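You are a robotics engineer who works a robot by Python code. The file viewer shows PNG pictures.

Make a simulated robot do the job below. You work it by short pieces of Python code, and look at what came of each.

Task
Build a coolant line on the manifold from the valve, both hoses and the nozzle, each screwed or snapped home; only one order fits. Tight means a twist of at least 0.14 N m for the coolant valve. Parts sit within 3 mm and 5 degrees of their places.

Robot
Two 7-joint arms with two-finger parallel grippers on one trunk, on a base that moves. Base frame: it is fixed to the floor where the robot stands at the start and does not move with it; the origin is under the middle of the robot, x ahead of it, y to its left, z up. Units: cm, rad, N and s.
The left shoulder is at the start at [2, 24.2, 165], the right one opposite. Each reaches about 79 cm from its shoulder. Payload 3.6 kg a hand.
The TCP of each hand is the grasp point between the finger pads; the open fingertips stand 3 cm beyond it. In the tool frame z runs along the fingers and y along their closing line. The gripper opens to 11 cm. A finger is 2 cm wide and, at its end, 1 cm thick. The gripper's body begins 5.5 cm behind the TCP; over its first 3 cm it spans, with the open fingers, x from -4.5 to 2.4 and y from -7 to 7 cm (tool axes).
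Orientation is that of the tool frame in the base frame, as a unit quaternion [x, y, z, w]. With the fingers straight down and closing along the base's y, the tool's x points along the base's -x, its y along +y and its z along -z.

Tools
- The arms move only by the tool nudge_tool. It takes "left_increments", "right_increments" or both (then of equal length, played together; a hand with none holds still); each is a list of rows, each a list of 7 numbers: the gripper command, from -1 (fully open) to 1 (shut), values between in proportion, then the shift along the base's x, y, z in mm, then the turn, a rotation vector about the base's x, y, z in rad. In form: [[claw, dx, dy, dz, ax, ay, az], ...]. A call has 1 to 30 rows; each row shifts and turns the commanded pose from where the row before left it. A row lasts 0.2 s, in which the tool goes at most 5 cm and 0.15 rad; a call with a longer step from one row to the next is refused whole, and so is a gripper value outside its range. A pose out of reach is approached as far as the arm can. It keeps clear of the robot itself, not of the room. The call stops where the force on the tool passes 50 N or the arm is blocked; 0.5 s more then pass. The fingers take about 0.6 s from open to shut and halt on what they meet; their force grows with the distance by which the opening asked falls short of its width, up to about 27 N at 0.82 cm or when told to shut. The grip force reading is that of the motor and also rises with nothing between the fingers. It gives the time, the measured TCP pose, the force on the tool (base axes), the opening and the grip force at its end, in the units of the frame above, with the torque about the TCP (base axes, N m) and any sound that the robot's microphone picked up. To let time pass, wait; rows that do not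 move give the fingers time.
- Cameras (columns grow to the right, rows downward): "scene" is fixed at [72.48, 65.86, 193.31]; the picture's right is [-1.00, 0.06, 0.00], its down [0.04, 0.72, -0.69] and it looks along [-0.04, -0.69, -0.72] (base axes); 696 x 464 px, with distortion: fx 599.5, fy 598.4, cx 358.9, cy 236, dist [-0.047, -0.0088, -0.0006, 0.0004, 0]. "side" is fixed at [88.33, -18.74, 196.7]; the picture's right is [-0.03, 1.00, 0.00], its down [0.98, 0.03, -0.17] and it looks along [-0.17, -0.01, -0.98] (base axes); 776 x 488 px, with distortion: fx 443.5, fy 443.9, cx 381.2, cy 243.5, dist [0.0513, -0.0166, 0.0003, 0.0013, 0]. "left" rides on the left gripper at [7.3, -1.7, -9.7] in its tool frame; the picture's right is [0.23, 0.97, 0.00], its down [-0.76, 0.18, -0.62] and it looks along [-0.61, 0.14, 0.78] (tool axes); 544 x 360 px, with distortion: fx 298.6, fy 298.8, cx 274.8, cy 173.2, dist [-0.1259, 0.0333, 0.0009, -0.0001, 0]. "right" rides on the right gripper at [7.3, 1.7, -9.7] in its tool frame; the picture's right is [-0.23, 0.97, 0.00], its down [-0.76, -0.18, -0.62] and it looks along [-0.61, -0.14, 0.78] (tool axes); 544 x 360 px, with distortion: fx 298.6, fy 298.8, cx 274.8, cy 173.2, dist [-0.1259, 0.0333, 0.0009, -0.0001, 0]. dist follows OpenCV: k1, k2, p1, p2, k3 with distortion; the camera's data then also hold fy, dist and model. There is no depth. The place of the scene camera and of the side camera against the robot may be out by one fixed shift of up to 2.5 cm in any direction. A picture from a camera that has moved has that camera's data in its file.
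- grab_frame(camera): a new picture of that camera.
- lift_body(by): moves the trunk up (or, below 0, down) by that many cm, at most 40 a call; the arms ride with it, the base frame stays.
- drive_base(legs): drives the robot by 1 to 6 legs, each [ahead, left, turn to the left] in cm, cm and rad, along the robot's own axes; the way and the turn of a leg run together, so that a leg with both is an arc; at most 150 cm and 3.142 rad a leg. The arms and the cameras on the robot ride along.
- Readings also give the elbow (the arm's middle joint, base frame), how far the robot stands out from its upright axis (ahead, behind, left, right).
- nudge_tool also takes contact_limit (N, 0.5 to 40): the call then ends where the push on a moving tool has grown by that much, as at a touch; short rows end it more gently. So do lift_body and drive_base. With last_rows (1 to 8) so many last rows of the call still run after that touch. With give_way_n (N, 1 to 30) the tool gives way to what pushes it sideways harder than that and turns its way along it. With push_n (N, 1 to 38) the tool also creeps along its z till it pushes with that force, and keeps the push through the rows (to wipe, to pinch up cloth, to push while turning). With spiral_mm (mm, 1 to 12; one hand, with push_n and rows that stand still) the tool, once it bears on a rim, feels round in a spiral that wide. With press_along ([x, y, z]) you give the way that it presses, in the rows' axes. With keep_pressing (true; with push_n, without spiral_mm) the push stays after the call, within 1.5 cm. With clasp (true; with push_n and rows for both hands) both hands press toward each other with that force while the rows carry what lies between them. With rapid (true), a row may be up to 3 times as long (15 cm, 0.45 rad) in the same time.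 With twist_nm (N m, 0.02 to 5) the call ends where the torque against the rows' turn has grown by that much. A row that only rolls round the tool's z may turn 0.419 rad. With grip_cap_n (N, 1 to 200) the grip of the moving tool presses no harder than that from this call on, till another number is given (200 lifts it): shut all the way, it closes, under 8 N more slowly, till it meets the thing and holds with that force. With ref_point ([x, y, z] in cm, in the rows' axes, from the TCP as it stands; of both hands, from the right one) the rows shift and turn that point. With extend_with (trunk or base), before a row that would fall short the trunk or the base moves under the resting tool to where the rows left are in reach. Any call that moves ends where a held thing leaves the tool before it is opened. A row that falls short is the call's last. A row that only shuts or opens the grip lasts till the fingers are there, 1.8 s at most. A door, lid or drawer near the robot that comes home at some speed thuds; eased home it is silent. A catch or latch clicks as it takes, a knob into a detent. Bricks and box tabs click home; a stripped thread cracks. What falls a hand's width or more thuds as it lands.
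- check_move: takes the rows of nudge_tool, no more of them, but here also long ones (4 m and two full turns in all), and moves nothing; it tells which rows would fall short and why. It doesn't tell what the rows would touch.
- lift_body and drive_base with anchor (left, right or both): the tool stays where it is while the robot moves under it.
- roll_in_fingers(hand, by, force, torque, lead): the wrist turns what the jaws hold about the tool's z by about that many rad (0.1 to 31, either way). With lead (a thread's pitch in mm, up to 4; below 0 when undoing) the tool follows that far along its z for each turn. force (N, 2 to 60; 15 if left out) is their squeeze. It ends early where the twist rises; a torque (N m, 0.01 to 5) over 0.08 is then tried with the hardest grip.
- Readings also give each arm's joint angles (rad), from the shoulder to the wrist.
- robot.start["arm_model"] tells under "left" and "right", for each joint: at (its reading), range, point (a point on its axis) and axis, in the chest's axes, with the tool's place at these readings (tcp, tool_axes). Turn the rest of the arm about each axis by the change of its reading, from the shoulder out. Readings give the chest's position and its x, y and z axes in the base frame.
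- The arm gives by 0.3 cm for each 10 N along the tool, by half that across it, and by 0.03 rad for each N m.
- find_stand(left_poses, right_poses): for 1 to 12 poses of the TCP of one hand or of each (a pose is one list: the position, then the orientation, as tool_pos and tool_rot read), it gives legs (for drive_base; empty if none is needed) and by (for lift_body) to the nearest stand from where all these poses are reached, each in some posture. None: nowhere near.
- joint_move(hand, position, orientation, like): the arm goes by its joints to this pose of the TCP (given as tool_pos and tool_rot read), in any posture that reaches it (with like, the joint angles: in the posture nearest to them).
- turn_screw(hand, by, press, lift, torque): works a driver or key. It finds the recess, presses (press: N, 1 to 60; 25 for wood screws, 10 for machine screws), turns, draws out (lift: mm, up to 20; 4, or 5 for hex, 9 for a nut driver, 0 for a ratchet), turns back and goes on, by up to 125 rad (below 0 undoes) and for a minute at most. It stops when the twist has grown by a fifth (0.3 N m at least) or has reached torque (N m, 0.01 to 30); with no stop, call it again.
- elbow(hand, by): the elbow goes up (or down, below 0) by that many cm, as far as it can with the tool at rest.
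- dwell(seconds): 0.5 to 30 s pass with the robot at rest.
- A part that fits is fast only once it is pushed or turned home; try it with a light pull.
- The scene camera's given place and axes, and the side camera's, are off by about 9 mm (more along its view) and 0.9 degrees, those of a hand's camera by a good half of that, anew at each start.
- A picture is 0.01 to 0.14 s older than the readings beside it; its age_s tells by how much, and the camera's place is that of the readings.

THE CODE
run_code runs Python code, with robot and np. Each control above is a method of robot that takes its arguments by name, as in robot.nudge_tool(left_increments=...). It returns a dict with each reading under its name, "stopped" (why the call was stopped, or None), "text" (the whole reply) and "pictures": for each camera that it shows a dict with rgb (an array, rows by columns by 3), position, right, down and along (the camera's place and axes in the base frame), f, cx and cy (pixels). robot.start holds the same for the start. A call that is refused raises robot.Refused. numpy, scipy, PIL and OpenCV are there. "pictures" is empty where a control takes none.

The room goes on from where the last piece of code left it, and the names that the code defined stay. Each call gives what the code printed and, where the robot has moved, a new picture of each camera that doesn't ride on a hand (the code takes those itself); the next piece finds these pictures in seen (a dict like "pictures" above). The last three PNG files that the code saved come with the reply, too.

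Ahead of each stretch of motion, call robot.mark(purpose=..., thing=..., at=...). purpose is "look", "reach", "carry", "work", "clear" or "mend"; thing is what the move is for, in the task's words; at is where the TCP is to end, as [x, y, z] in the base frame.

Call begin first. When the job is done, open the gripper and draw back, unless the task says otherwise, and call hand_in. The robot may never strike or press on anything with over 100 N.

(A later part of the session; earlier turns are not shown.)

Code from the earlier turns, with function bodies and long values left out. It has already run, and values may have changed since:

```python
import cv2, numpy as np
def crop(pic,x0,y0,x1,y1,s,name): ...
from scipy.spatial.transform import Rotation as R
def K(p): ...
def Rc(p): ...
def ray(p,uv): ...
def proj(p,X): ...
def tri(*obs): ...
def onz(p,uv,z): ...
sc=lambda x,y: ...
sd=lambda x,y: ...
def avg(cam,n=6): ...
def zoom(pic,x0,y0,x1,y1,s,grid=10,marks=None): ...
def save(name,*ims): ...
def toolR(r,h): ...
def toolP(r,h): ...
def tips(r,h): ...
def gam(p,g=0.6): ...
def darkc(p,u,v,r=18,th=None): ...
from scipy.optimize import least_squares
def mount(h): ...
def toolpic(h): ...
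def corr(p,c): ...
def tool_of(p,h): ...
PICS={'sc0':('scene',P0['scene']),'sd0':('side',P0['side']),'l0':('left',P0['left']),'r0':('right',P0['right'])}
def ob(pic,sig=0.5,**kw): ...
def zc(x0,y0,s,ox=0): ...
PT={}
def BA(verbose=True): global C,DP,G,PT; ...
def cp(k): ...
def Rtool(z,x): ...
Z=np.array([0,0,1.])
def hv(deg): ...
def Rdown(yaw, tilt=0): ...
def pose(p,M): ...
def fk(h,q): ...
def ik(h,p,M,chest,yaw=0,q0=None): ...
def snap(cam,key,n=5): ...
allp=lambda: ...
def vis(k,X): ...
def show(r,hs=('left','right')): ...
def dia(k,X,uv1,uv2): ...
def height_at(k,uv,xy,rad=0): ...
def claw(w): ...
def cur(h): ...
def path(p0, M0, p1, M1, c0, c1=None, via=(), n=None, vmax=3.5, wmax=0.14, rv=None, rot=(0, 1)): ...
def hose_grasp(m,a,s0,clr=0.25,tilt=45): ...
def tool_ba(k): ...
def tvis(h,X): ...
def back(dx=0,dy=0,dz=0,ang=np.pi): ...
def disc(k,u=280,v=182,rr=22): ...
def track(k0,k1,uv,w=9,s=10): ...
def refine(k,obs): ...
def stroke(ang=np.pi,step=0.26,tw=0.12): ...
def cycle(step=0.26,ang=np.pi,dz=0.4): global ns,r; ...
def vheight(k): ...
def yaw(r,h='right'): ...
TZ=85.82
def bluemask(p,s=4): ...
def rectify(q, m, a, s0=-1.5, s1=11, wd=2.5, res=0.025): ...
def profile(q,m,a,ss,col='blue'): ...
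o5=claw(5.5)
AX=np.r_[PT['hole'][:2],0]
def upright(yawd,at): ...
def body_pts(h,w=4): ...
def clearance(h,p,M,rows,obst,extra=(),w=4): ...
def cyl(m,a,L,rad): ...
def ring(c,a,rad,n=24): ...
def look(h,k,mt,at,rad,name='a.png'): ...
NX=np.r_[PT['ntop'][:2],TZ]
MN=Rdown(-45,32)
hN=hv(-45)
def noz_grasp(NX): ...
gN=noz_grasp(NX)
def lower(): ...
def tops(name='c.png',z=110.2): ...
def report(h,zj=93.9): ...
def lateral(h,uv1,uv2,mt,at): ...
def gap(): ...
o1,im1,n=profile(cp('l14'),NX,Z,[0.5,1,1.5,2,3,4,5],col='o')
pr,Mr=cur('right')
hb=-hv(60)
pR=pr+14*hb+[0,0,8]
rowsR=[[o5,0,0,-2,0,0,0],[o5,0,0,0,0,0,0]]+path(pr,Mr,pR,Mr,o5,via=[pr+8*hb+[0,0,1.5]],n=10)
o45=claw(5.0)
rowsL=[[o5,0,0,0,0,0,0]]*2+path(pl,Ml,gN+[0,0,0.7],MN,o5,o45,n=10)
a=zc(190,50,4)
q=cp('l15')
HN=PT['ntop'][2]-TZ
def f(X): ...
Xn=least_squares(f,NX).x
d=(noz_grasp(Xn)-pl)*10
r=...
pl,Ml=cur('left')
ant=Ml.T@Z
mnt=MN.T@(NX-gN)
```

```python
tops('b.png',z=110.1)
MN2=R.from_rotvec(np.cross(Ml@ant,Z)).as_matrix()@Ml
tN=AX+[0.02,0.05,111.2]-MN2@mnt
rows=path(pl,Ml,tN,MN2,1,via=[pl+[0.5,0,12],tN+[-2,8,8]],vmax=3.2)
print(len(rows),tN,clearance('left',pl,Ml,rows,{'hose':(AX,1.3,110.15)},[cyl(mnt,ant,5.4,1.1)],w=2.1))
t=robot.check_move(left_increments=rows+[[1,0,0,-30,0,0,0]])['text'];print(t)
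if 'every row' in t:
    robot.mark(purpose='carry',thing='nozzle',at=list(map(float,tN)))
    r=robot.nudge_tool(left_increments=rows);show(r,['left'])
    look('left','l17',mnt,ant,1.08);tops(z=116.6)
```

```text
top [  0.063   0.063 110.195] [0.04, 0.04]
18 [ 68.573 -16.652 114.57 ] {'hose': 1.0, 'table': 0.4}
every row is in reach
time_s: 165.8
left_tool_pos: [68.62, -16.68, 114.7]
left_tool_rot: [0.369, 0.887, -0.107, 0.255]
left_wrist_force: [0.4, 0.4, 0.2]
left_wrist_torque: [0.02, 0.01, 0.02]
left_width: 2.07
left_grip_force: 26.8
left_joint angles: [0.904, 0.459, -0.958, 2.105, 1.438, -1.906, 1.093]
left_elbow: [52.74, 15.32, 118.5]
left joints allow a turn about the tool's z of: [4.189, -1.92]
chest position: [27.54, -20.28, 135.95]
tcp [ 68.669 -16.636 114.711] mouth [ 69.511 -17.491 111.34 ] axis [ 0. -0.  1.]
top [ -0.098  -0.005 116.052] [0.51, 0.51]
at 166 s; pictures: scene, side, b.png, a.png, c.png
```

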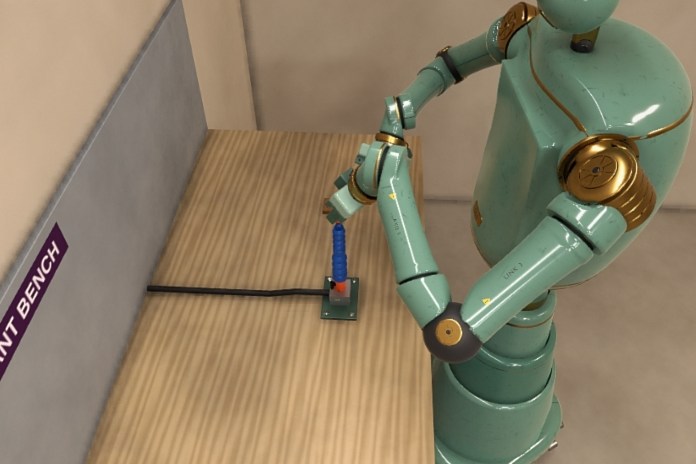

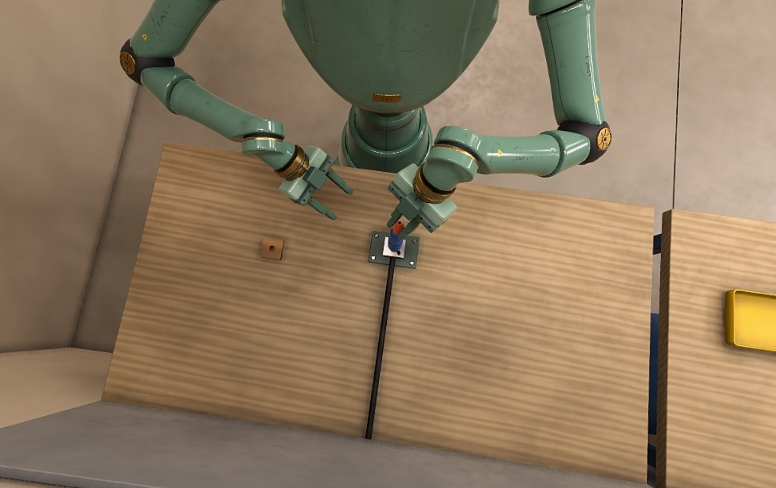

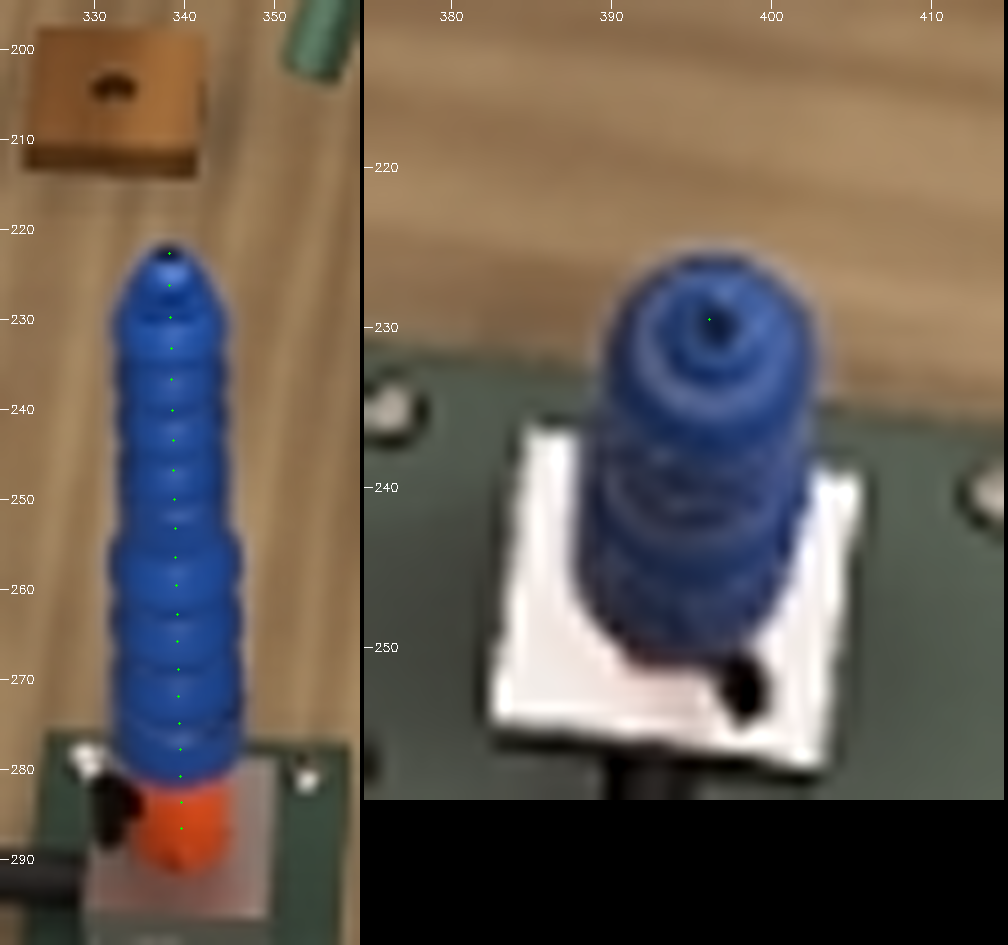

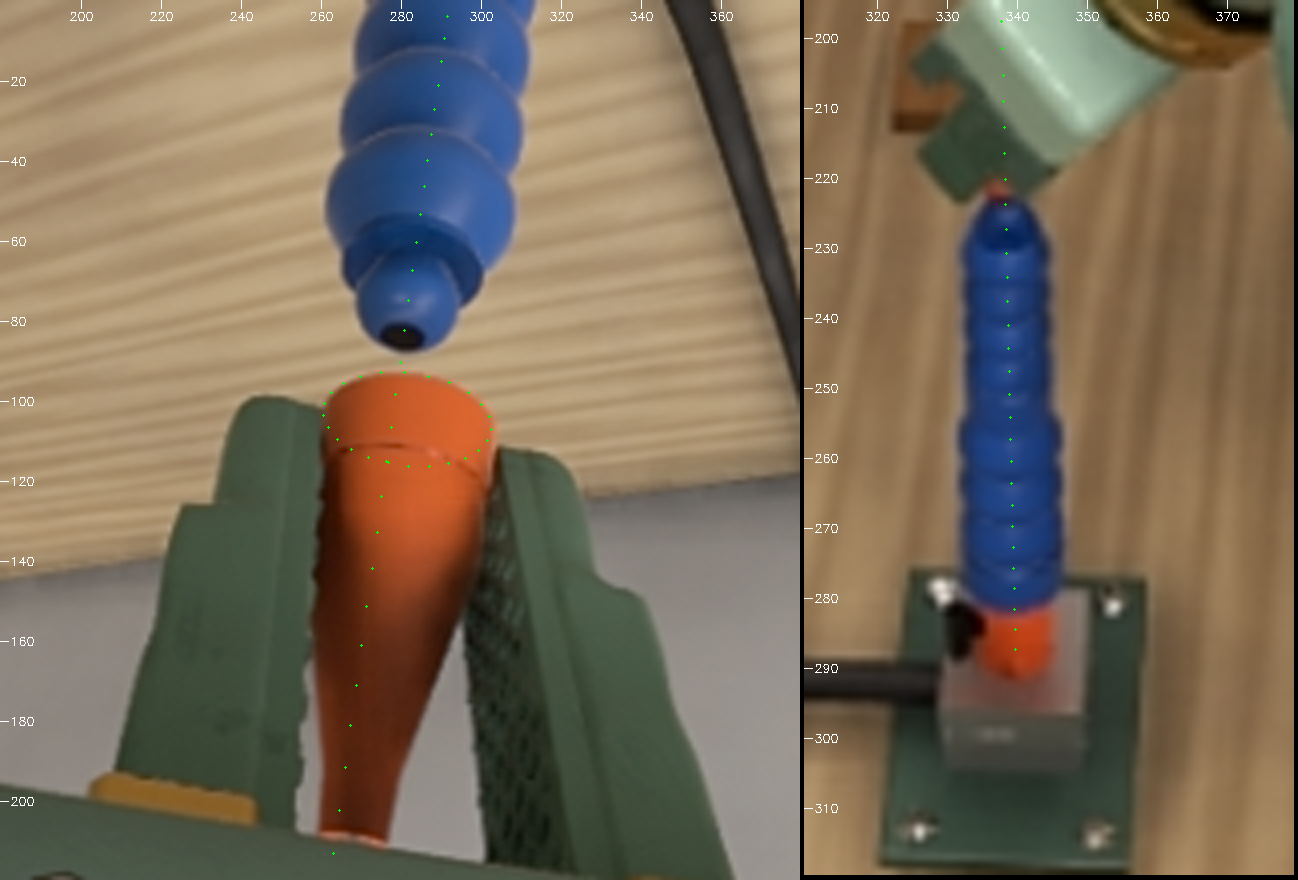

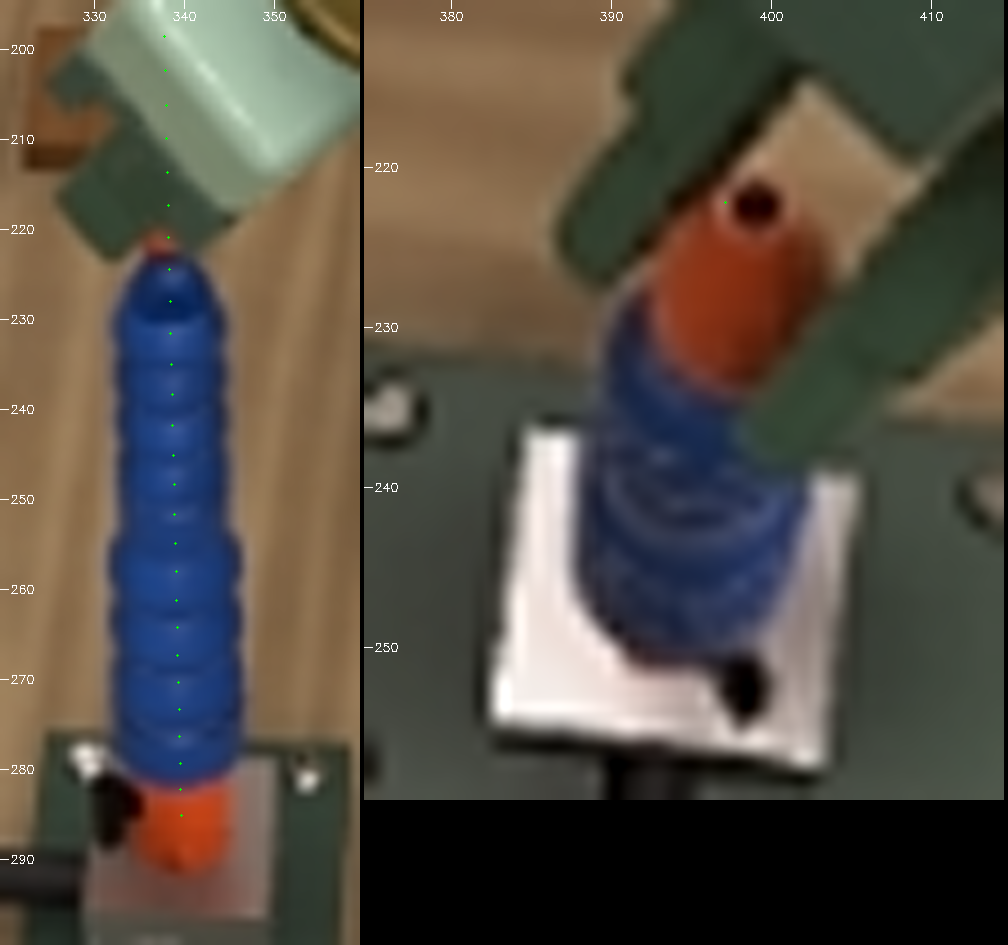

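```python
TOP=AX+[0.06,0.07,110.15]
def noz_off(k):
    P_=PICS[k][1];q=corr(toolpic('left'),C['left']);q['rgb']=P_['rgb'];M_=cur('left')[1]
    im,S,W,n=rectify(q,mnt,ant,s0=-6,s1=6,wd=2,res=0.01);f=im.astype(float)
    B=f[...,2]-f[...,0]>5;O=f[...,0]>1.8*f[...,1]
    cb=[(W[B[:,i]].max()+W[B[:,i]].min())/2 for i in range(50,330,10) if B[:,i].any()]
    co=[(W[O[:,i]].max()+W[O[:,i]].min())/2 for i in range(560,595,5)]
    print('hose centre',np.round(np.polyfit(S[50:330:10],cb,1),3),'nozzle centre',np.mean(co).round(3),'along',M_@n)
    sd_=avg('side',10);zt=(cur('left')[0]+M_@(mnt+HN*ant))[2];u,v=proj(cp('sd0'),AX+[0,0.15,zt])[0];u0,v0=int(round(u)),int(round(v))
    g=sd_['rgb'][v0-5:v0+6,u0-5:u0+6,0].astype(float);g=cv2.GaussianBlur(cv2.resize(g,None,fx=11,fy=11,interpolation=cv2.INTER_CUBIC),(0,0),7)[38:-38,38:-38];j,i=np.unravel_index(g.argmin(),g.shape)
    uv=(u0+(i-22)/11,v0+(j-22)/11);print('side: nozzle top - hose top',onz(cp('sd0'),uv,zt)-TOP)
    im[len(W)//2,::3]=255;save('a.png',im,zoom(sd_,385,212,410,237,16,marks=[uv]))
noz_off('l17')
r=robot.nudge_tool(left_increments=[[1,-0.2,-1.2,-2,0,0,0],[1,-0.1,-1.1,-3,0,0,0],[1,0,-0.3,-2.5,0,0,0],[1,0,0,-1.5,0,0,0]]);report('left')
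snap('left','l18');noz_off('l18')
```

```text
hose centre [-0.005  0.146] nozzle centre -0.038 along [-0.593 -0.805 -0.   ]
side: nozzle top - hose top [-0.403 -0.282  6.672]
F [ 0.2 -0.3 -0.3] T [ 0.03 -0.02 -0.03] T at lower joint [ 0.088  0.017 -0.029] pos [68.67, -16.97, 113.71] []
hose centre [-0.004 -0.153] nozzle centre -0.039 along [-0.593 -0.805 -0.   ]
side: nozzle top - hose top [-0.023 -0.043  5.676]
at 167 s; pictures: scene, side, a.png
```

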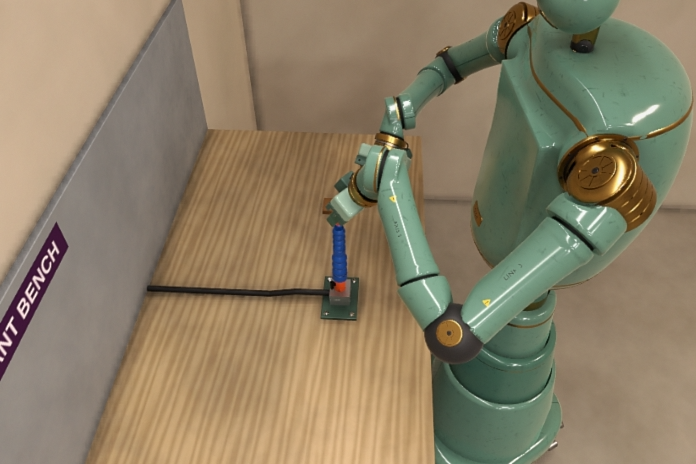

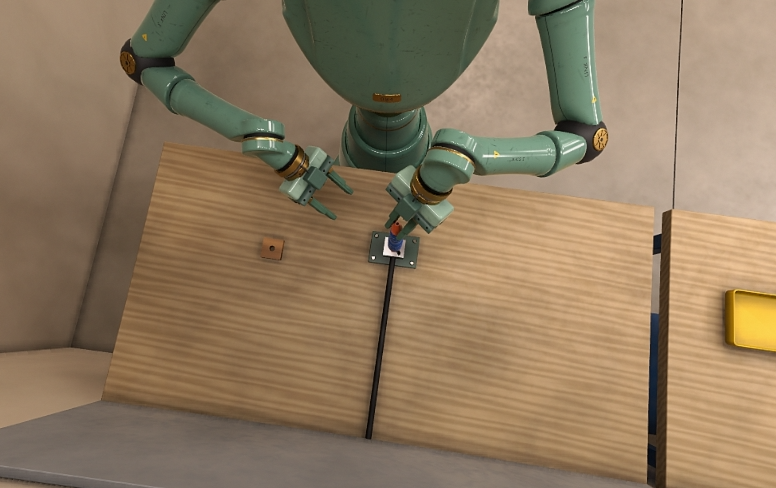

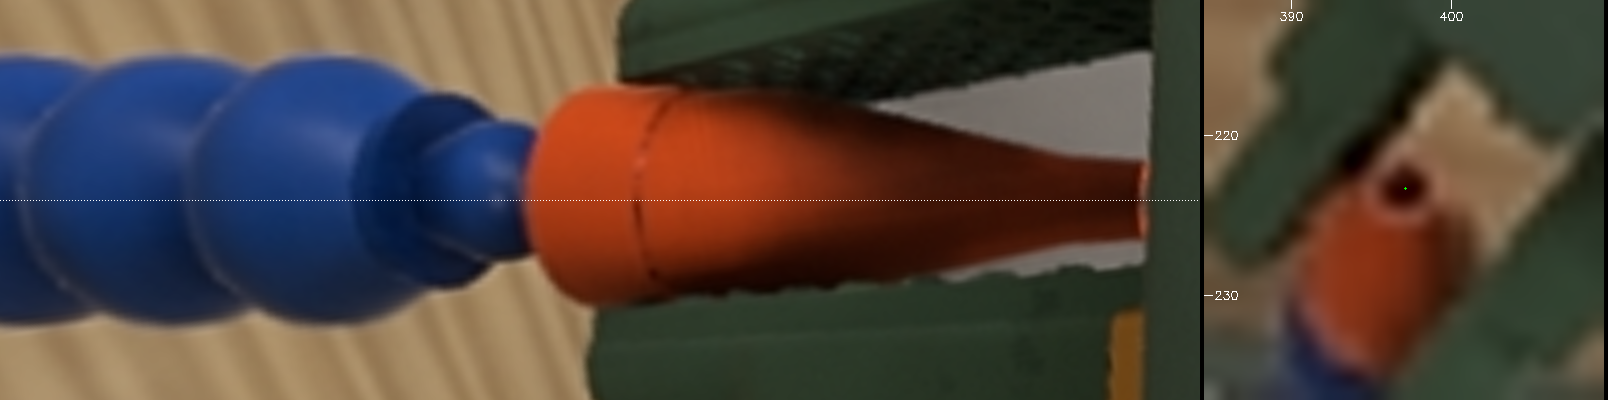

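```python
robot.mark(purpose='work',thing='nozzle',at=[68.65,-16.9,112.35])
r=robot.nudge_tool(left_increments=[[1,0.3,0.5,-2,0,0,0],[1,0,0,-3,0,0,0],[1,0,0,-2.5,0,0,0],[1,0,0,-2,0,0,0],[1,0,0,-1.5,0,0,0],[1,0,0,-1,0,0,0]]+[[1,0,0,0,0,0,0]]*3);report('left')
snap('left','l19');noz_off('l19')
```

```text
F [0.02 0.32 4.71] T [-0.05 -0.01  0.  ] T at lower joint [-0.078  0.029 -0.003] pos [68.64, -16.86, 112.87] []
hose centre [-0.002 -0.074] nozzle centre -0.041 along [-0.592 -0.806 -0.001]
side: nozzle top - hose top [-0.048  0.05   4.812]
at 169 s; pictures: scene, side, a.png
```

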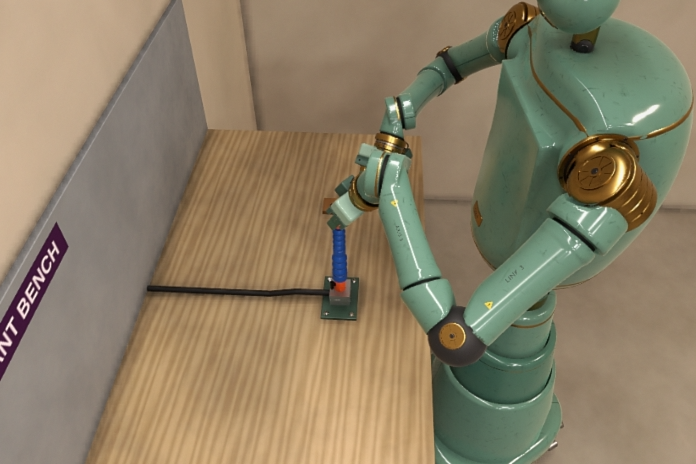

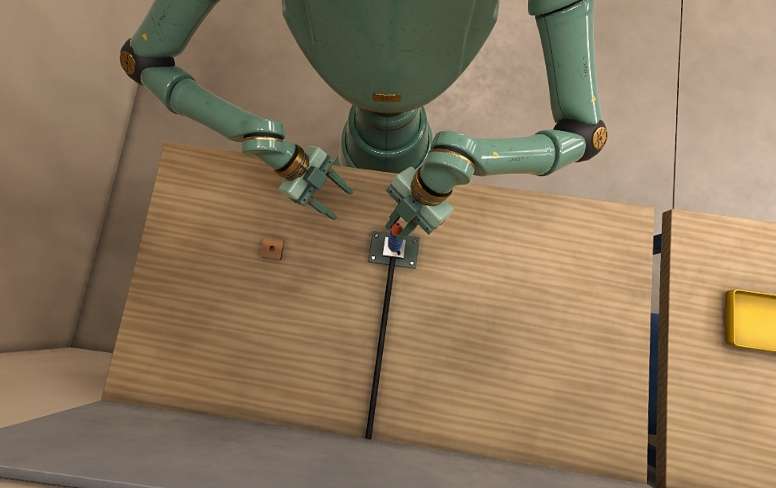

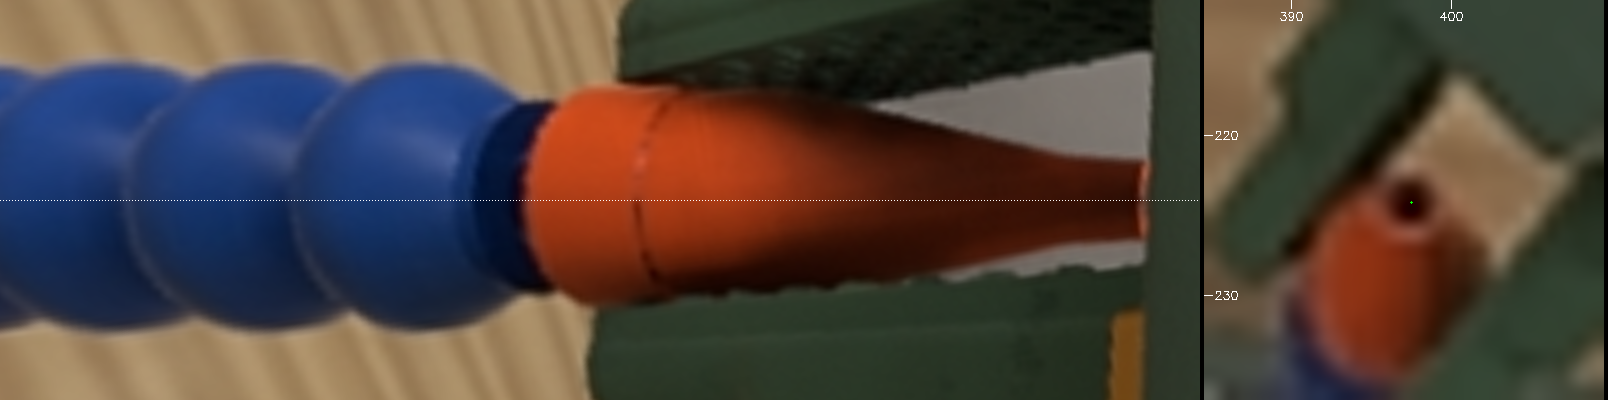

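```python
s=avg('scene',12);sd_=avg('side',12);pR_=avg('right')
save('a.png',zoom(gam(PICS['l17'][1],0.6),250,35,320,125,7),zoom(gam(PICS['l18'][1],0.6),250,35,320,125,7),zoom(gam(PICS['l19'][1],0.6),250,35,320,125,7))
pl,Ml=cur('left');print(pl+Ml@mnt,Ml@ant,TOP)
save('b.png',zoom(gam(s,0.7),322,212,354,244,20,marks=proj(cp('sc0'),ring(np.r_[TOP[:2],109.5],Z,1.07))),zoom(gam(sd_,0.7),382,214,414,246,20,marks=proj(cp('sd0'),np.vstack([ring(np.r_[TOP[:2],109.5],Z,1.07),[np.r_[TOP[:2],114.97]]]))))
# fit the hose ball in the tool frame from its outline in l17 and the beads
for k in('l17','l18','l19'):
    q=corr(toolpic('left'),C['left']);q['rgb']=PICS[k][1]['rgb']
    im,S,W,n=rectify(q,mnt,ant,s0=-6,s1=6,wd=2,res=0.01);f=im.astype(float);g=f[...,2]-f[...,0]
    B=g>0;wid=B.sum(0);print(k,[ (round(S[i0+wid[i0:i0+140].argmax()],2),wid[i0:i0+140].max()) for i0 in(0,140,280)],tool_of(PICS[k][1],'left')[0])
```

```text
[ 69.507 -17.65  109.481] [-0.004  0.001  1.   ] [ 69.456 -17.488 110.15 ]
l17 [(np.float64(-5.23), np.int64(265)), (np.float64(-3.68), np.int64(265)), (np.float64(-3.2), np.int64(258))] [ 68.718 -16.592 114.721]
l18 [(np.float64(-5.96), np.int64(268)), (np.float64(-4.29), np.int64(269)), (np.float64(-2.82), np.int64(267))] [ 68.732 -16.966 113.72 ]
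l19 [(np.float64(-5.01), np.int64(267)), (np.float64(-3.35), np.int64(267)), (np.float64(-3.2), np.int64(265))] [ 68.661 -16.722 112.824]
at 169 s; pictures: a.png, b.png
```

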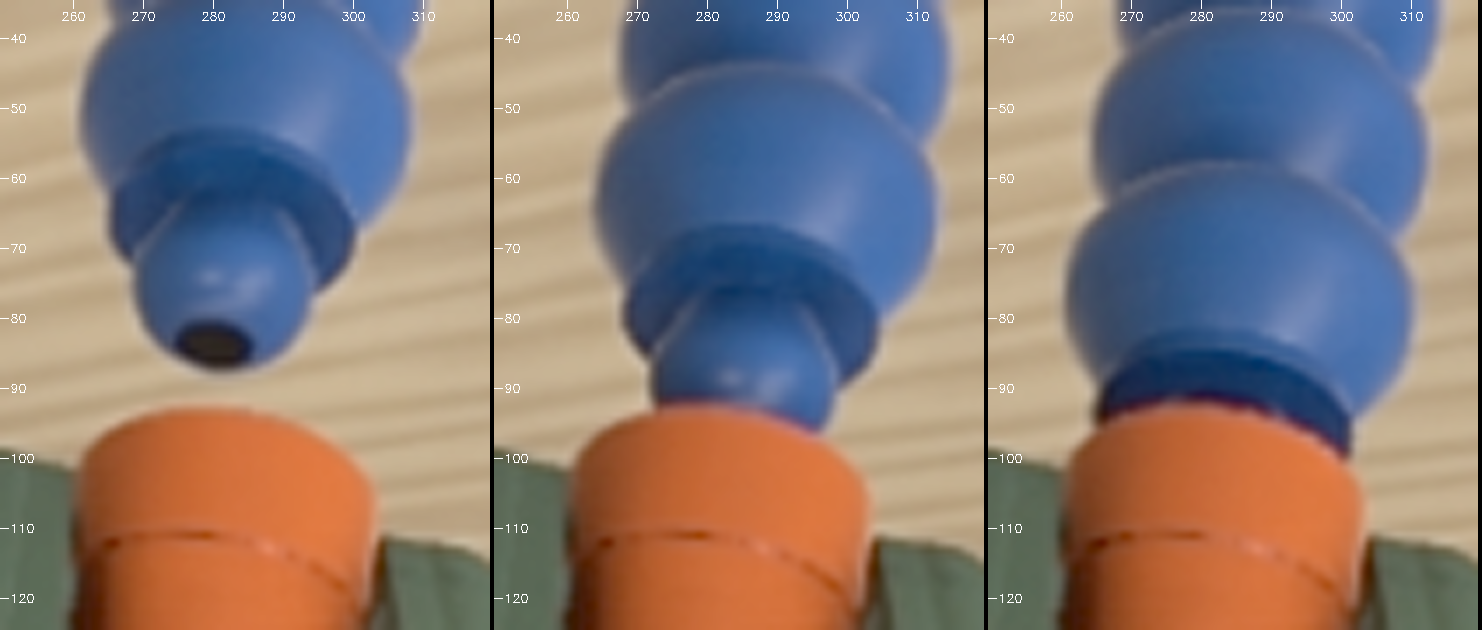

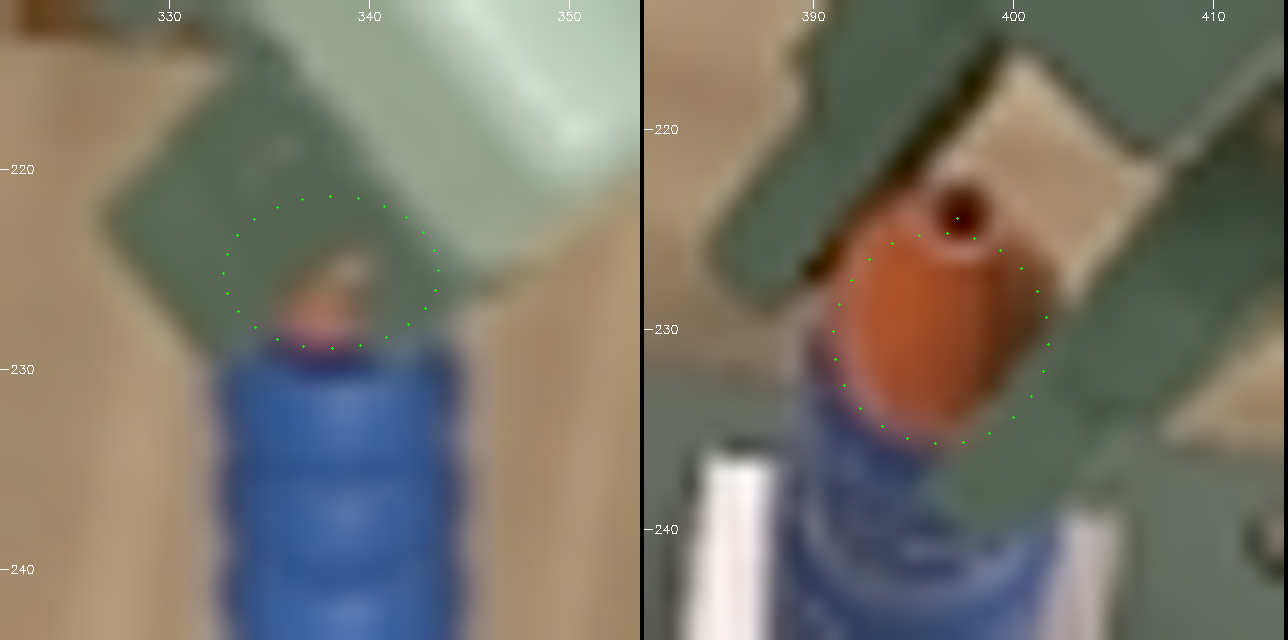

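```python
g=robot.grab_frame(camera='left');print(g.keys(),g['text'])
g=robot.check_move(left_increments=[[1,0,0,-5,0,0,0]]);print(g.keys())
```

```text
dict_keys(['stopped', 'text', 'taken', 'pictures']) taken
dict_keys(['stopped', 'text', 'every row is in reach', 'pictures'])
at 169 s; pictures: scene, side
```

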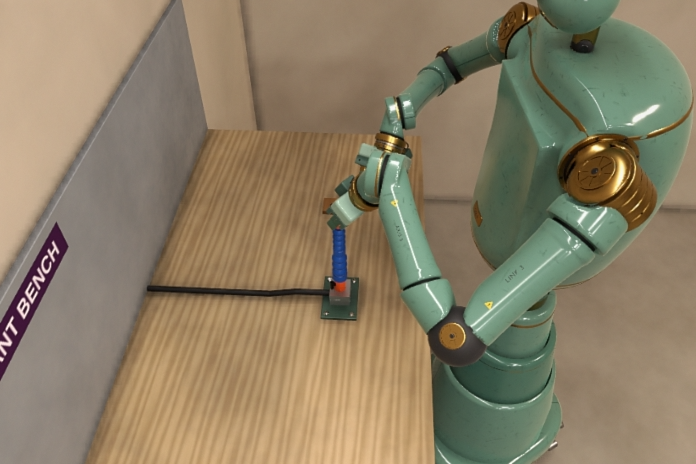

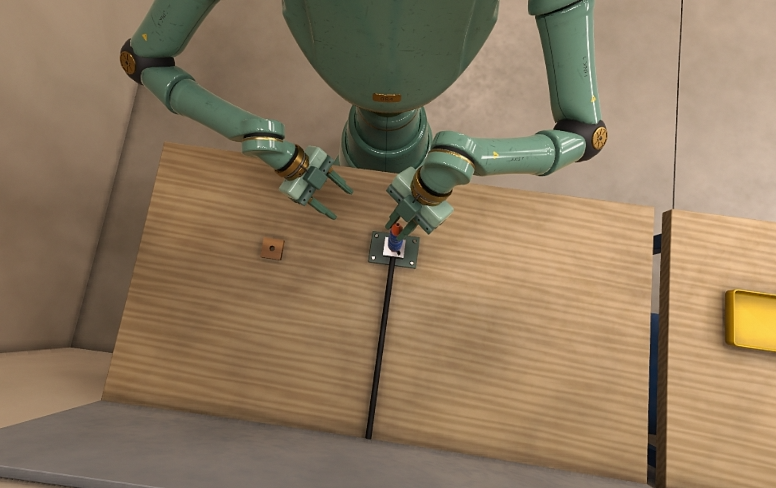

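```python
r=robot.nudge_tool(left_increments=[[1,0,0,-1,0,0,0]]*3+[[1,0,0,0,0,0,0]]*3);report('left')
snap('left','l20');noz_off('l20')
```

```text
F [0.54 0.19 9.16] T [-0.07 -0.06  0.02] T at lower joint [-0.041  0.115  0.015] pos [68.59, -16.85, 112.7] []
hose centre [-0.002 -0.076] nozzle centre -0.042 along [-0.592 -0.806 -0.002]
side: nozzle top - hose top [-0.112  0.052  4.679]
at 170 s; pictures: scene, side, a.png
```

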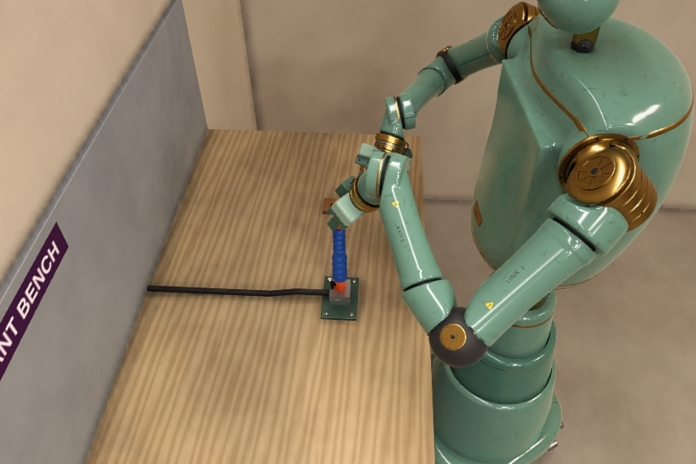

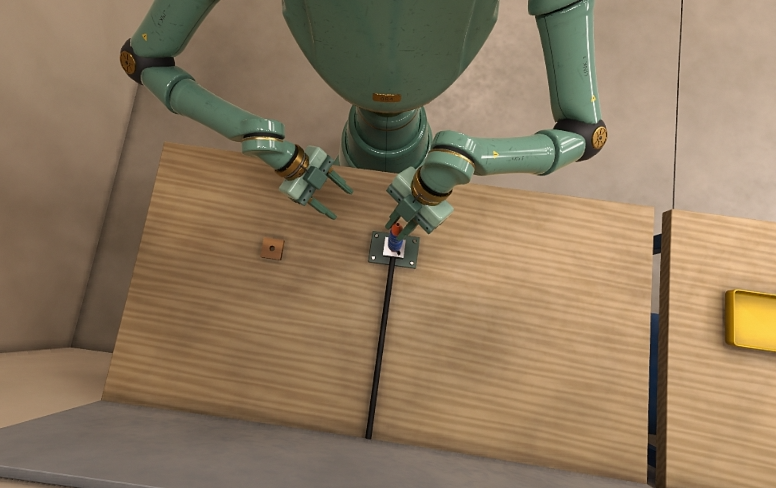

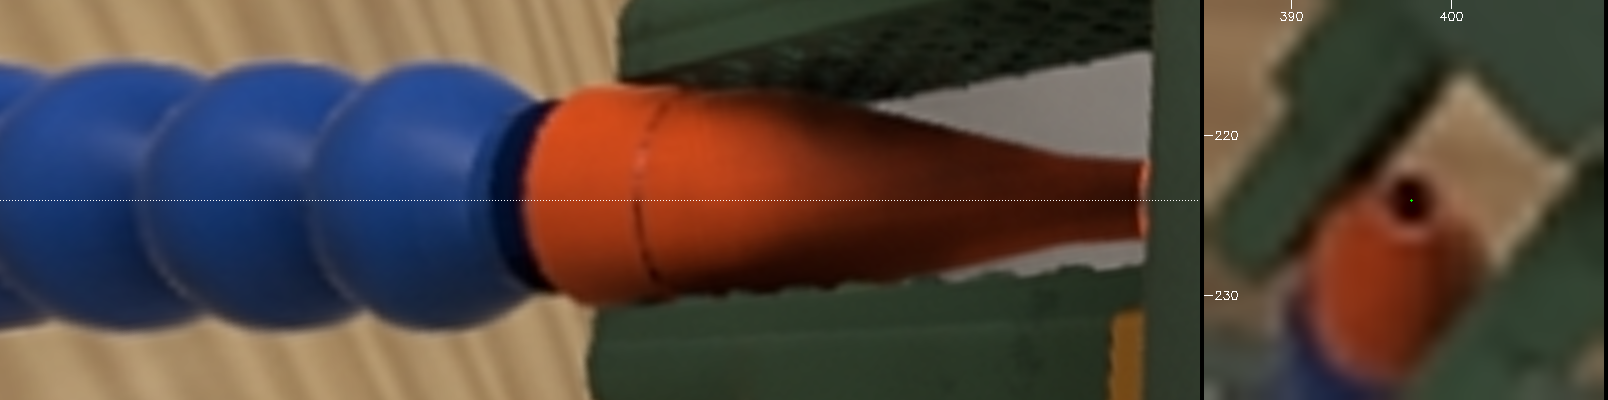

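```python
r=robot.nudge_tool(left_increments=[[1,0.04,0,-1,0,0,0]]*4+[[1,0,0,0,0,0,0]]*3);report('left')
snap('left','l21');noz_off('l21')
```

```text
F [ 0.45  0.07 13.8 ] T [-0.08 -0.14 -0.03] T at lower joint [-0.008  0.047 -0.033] pos [68.65, -16.94, 112.52] []
hose centre [ 0.    -0.056] nozzle centre -0.043 along [-0.59  -0.807 -0.003]
side: nozzle top - hose top [-0.072  0.04   4.547]
at 172 s; pictures: scene, side, a.png
```

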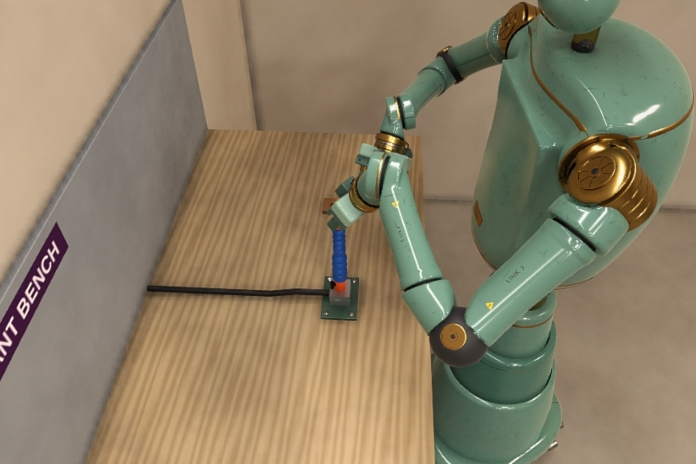

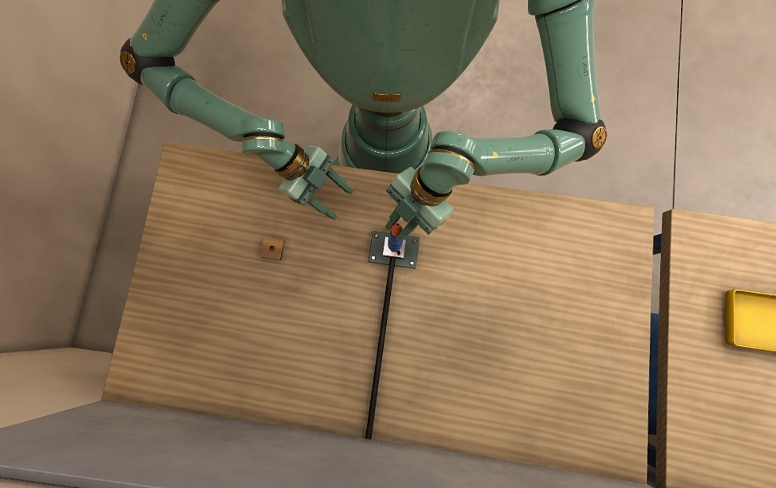

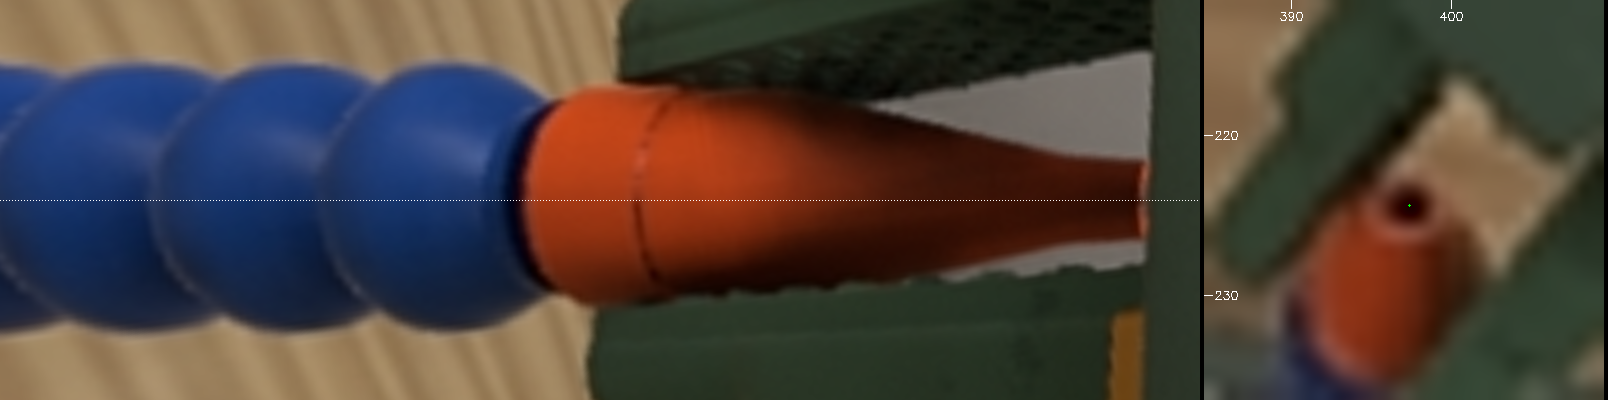

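```python
r=robot.nudge_tool(left_increments=[[1,0.04,0,-1,0,0,0]]*4+[[1,0,0,0,0,0,0]]*3);report('left')
snap('left','l22');noz_off('l22')
```

```text
F [-0.01  0.64 18.79] T [-0.08 -0.11  0.  ] T at lower joint [-0.064  0.042 -0.005] pos [68.58, -16.85, 112.26] ['heard: snap']
hose centre [ 0.003 -0.059] nozzle centre -0.041 along [-0.592 -0.806  0.   ]
side: nozzle top - hose top [-0.116  0.03   4.271]
at 173 s; pictures: scene, side, a.png
```

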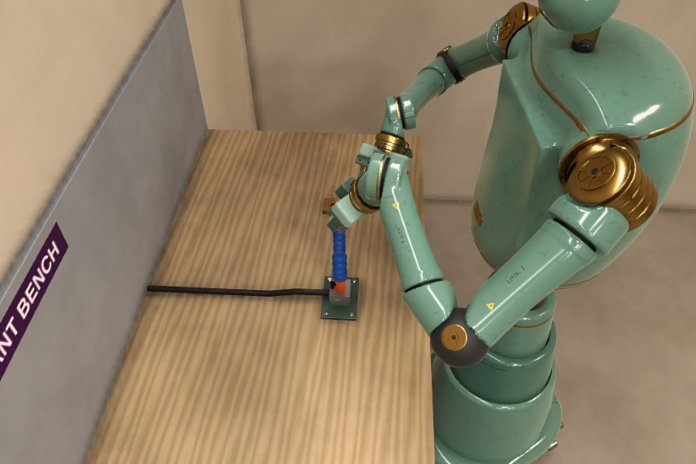

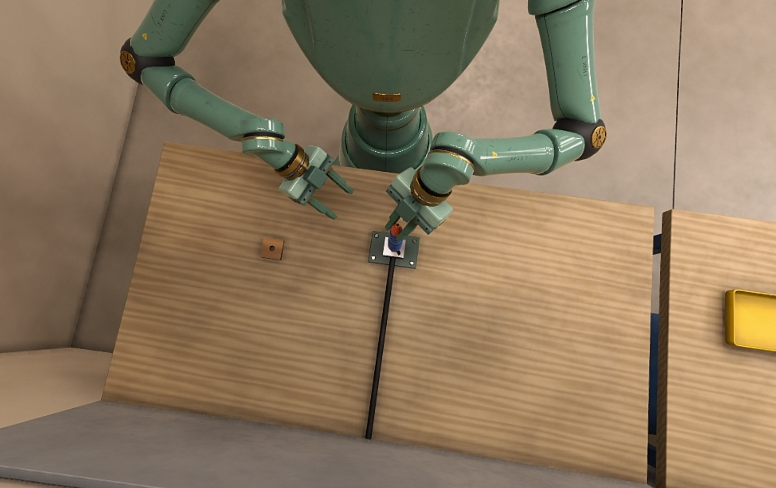

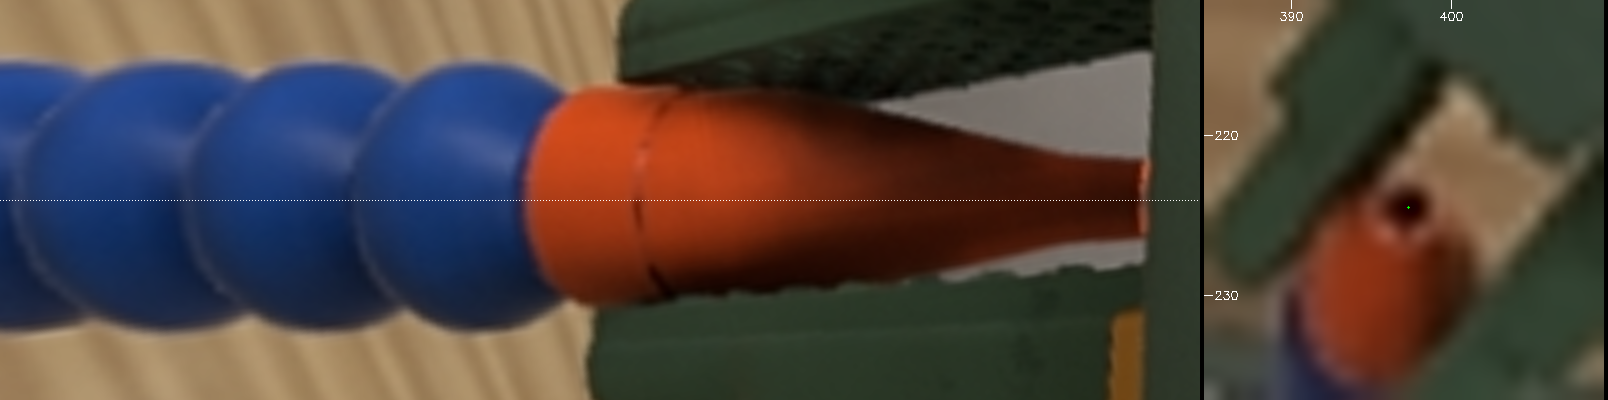

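```python
for i in range(7):
    F=np.array(r['left_mean force']);T=np.array(r['left_wrist_torque']);Tj=T-np.cross((AX+[0,0,93.9]-toolP(r,'left'))/100,F)
    if 'pop' in r['text'] or F[2]<-1.2 or (F[2]<6 and np.hypot(*Tj[:2])>0.22):break
    dz=3.0 if F[2]>14 else 2.0 if F[2]>7 else float(np.clip((F[2]+1.8)/3.0,0.4,1.0));n_=int(np.ceil(dz))
    dx,dy=np.clip(np.array([Tj[1],-Tj[0]])/0.185*0.13,-.25,.25)
    r=robot.nudge_tool(left_increments=[[1,float(dx)/n_,float(dy)/n_,dz/n_,0,0,0]]*n_+[[1,0,0,0,0,0,0]]*3);print(dz,end=' ');report('left')
snap('left','l23');noz_off('l23')
```

```text
3.0 F [ 0.12  0.2  11.85] T [-0.07 -0.1  -0.02] T at lower joint [-0.024  0.016 -0.022] pos [68.6, -16.86, 112.26] []
2.0 F [-0.19  0.31  7.08] T [-0.06 -0.06  0.01] T at lower joint [-0.066 -0.045  0.009] pos [68.7, -16.84, 112.14] []
2.0 F [-0.37 -1.28  1.44] T [-0.11  0.02 -0.01] T at lower joint [ 0.135 -0.037  0.002] pos [68.64, -16.87, 112.28] []
1.0 F [-0.69 -0.24  1.09] T [-0.05  0.    0.01] T at lower joint [ 0.001 -0.119  0.016] pos [68.66, -16.89, 112.28] []
0.9633333333333334 F [ 0.36 -0.73 -1.74] T [-0.01 -0.01  0.  ] T at lower joint [0.113 0.043 0.003] pos [68.62, -16.91, 112.28] []
hose centre [-0.004 -0.06 ] nozzle centre -0.036 along [-0.593 -0.805 -0.002]
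side: nozzle top - hose top [-0.005  0.052  4.224]
at 179 s; pictures: scene, side, a.png
```

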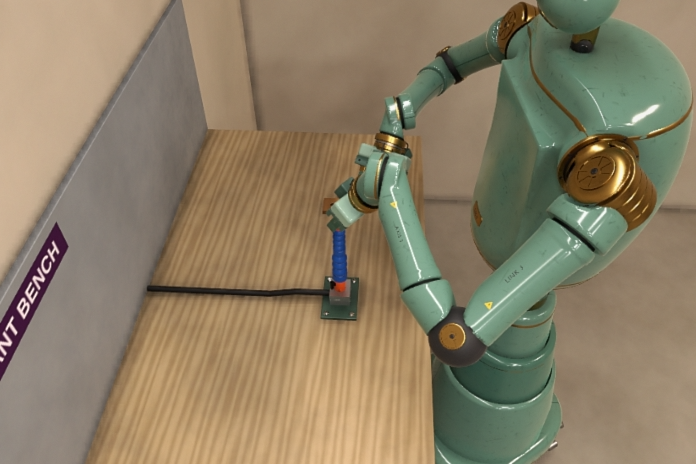

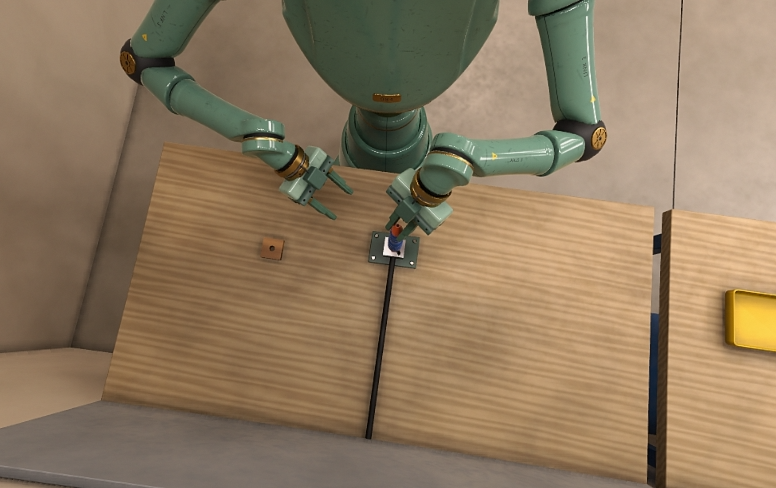

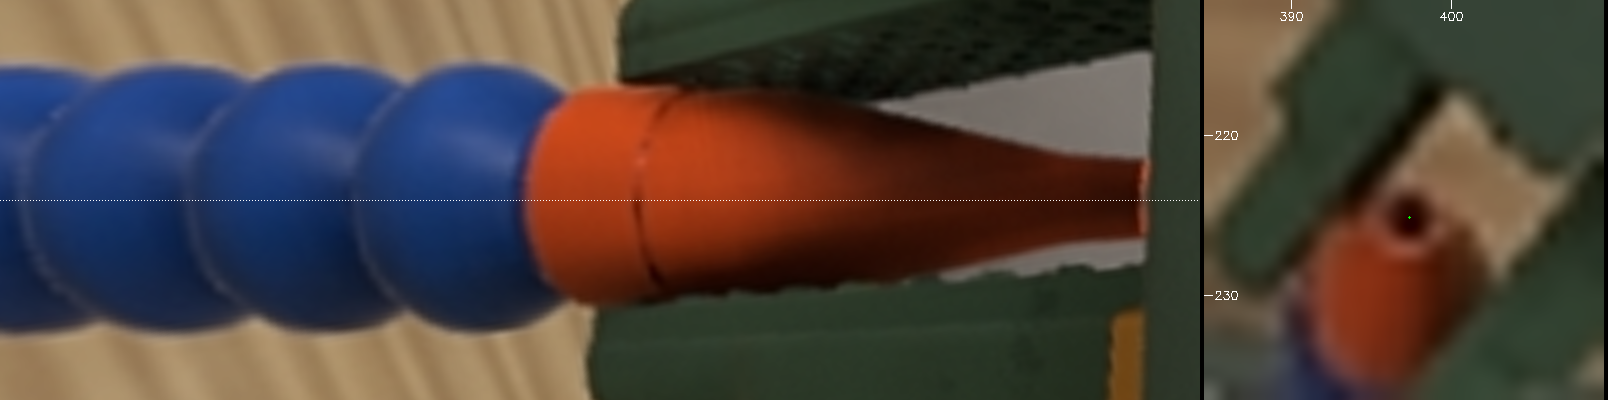

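```python
pl,Ml=cur('left');o6=claw(6.5);pe=pl+[-7.5,12,0]
rows=[[o6,0,0,0,0,0,0]]+path(pl,Ml,pe,Ml,o6,via=[pl-8*hN+[0,0,1.5]],n=8)
print(clearance('left',pl,Ml,rows,{'line':(AX,1.3,114.5)},w=6.5))
t=robot.check_move(left_increments=rows)['text'];print(t)
if 'every row' in t:
    robot.mark(purpose='clear',thing='nozzle',at=list(map(float,pe)))
    r=robot.nudge_tool(left_increments=rows);show(r)
    snap('left','l24');snap('right','r28')
    save('a.png',zoom(PICS['l24'][1],220,0,400,220,3.5,grid=20),zoom(PICS['r27'][1],235,10,335,225,4,grid=20),zoom(PICS['r28'][1],235,10,335,225,4,grid=20))
    tops(z=114.4)
```

```text
{'line': 1.9, 'table': 23.4}
every row is in reach
time_s: 181.1
left_tool_pos: [61.22, -4.94, 112.49]
left_tool_rot: [0.368, 0.888, -0.105, 0.255]
left_wrist_force: [0.4, -0.8, 0.1]
left_wrist_torque: [0.0, 0.03, 0.03]
left_width: 6.53
left_grip_force: 0.0
left_joint angles: [0.621, 0.93, -0.796, 2.468, 1.419, -1.681, 0.951]
left_elbow: [42.81, 27.42, 120.2]
right_tool_pos: [61.47, -31.28, 104.99]
right_tool_rot: [-0.462, 0.801, 0.189, 0.33]
right_wrist_force: [0.3, 0.6, 0.1]
right_wrist_torque: [0.0, -0.01, -0.04]
right_width: 5.48
right_grip_force: 0.1
right_joint angles: [0.405, 0.86, -0.866, 2.26, 1.124, -1.103, 0.311]
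right_elbow: [38.73, -66.79, 116.37]
left joints allow a turn about the tool's z of: [4.014, -2.094]
chest position: [27.56, -20.4, 135.9]
top [  0.08    0.092 114.567] [0.05, 0.05]
at 181 s; pictures: scene, side, a.png, c.png
```

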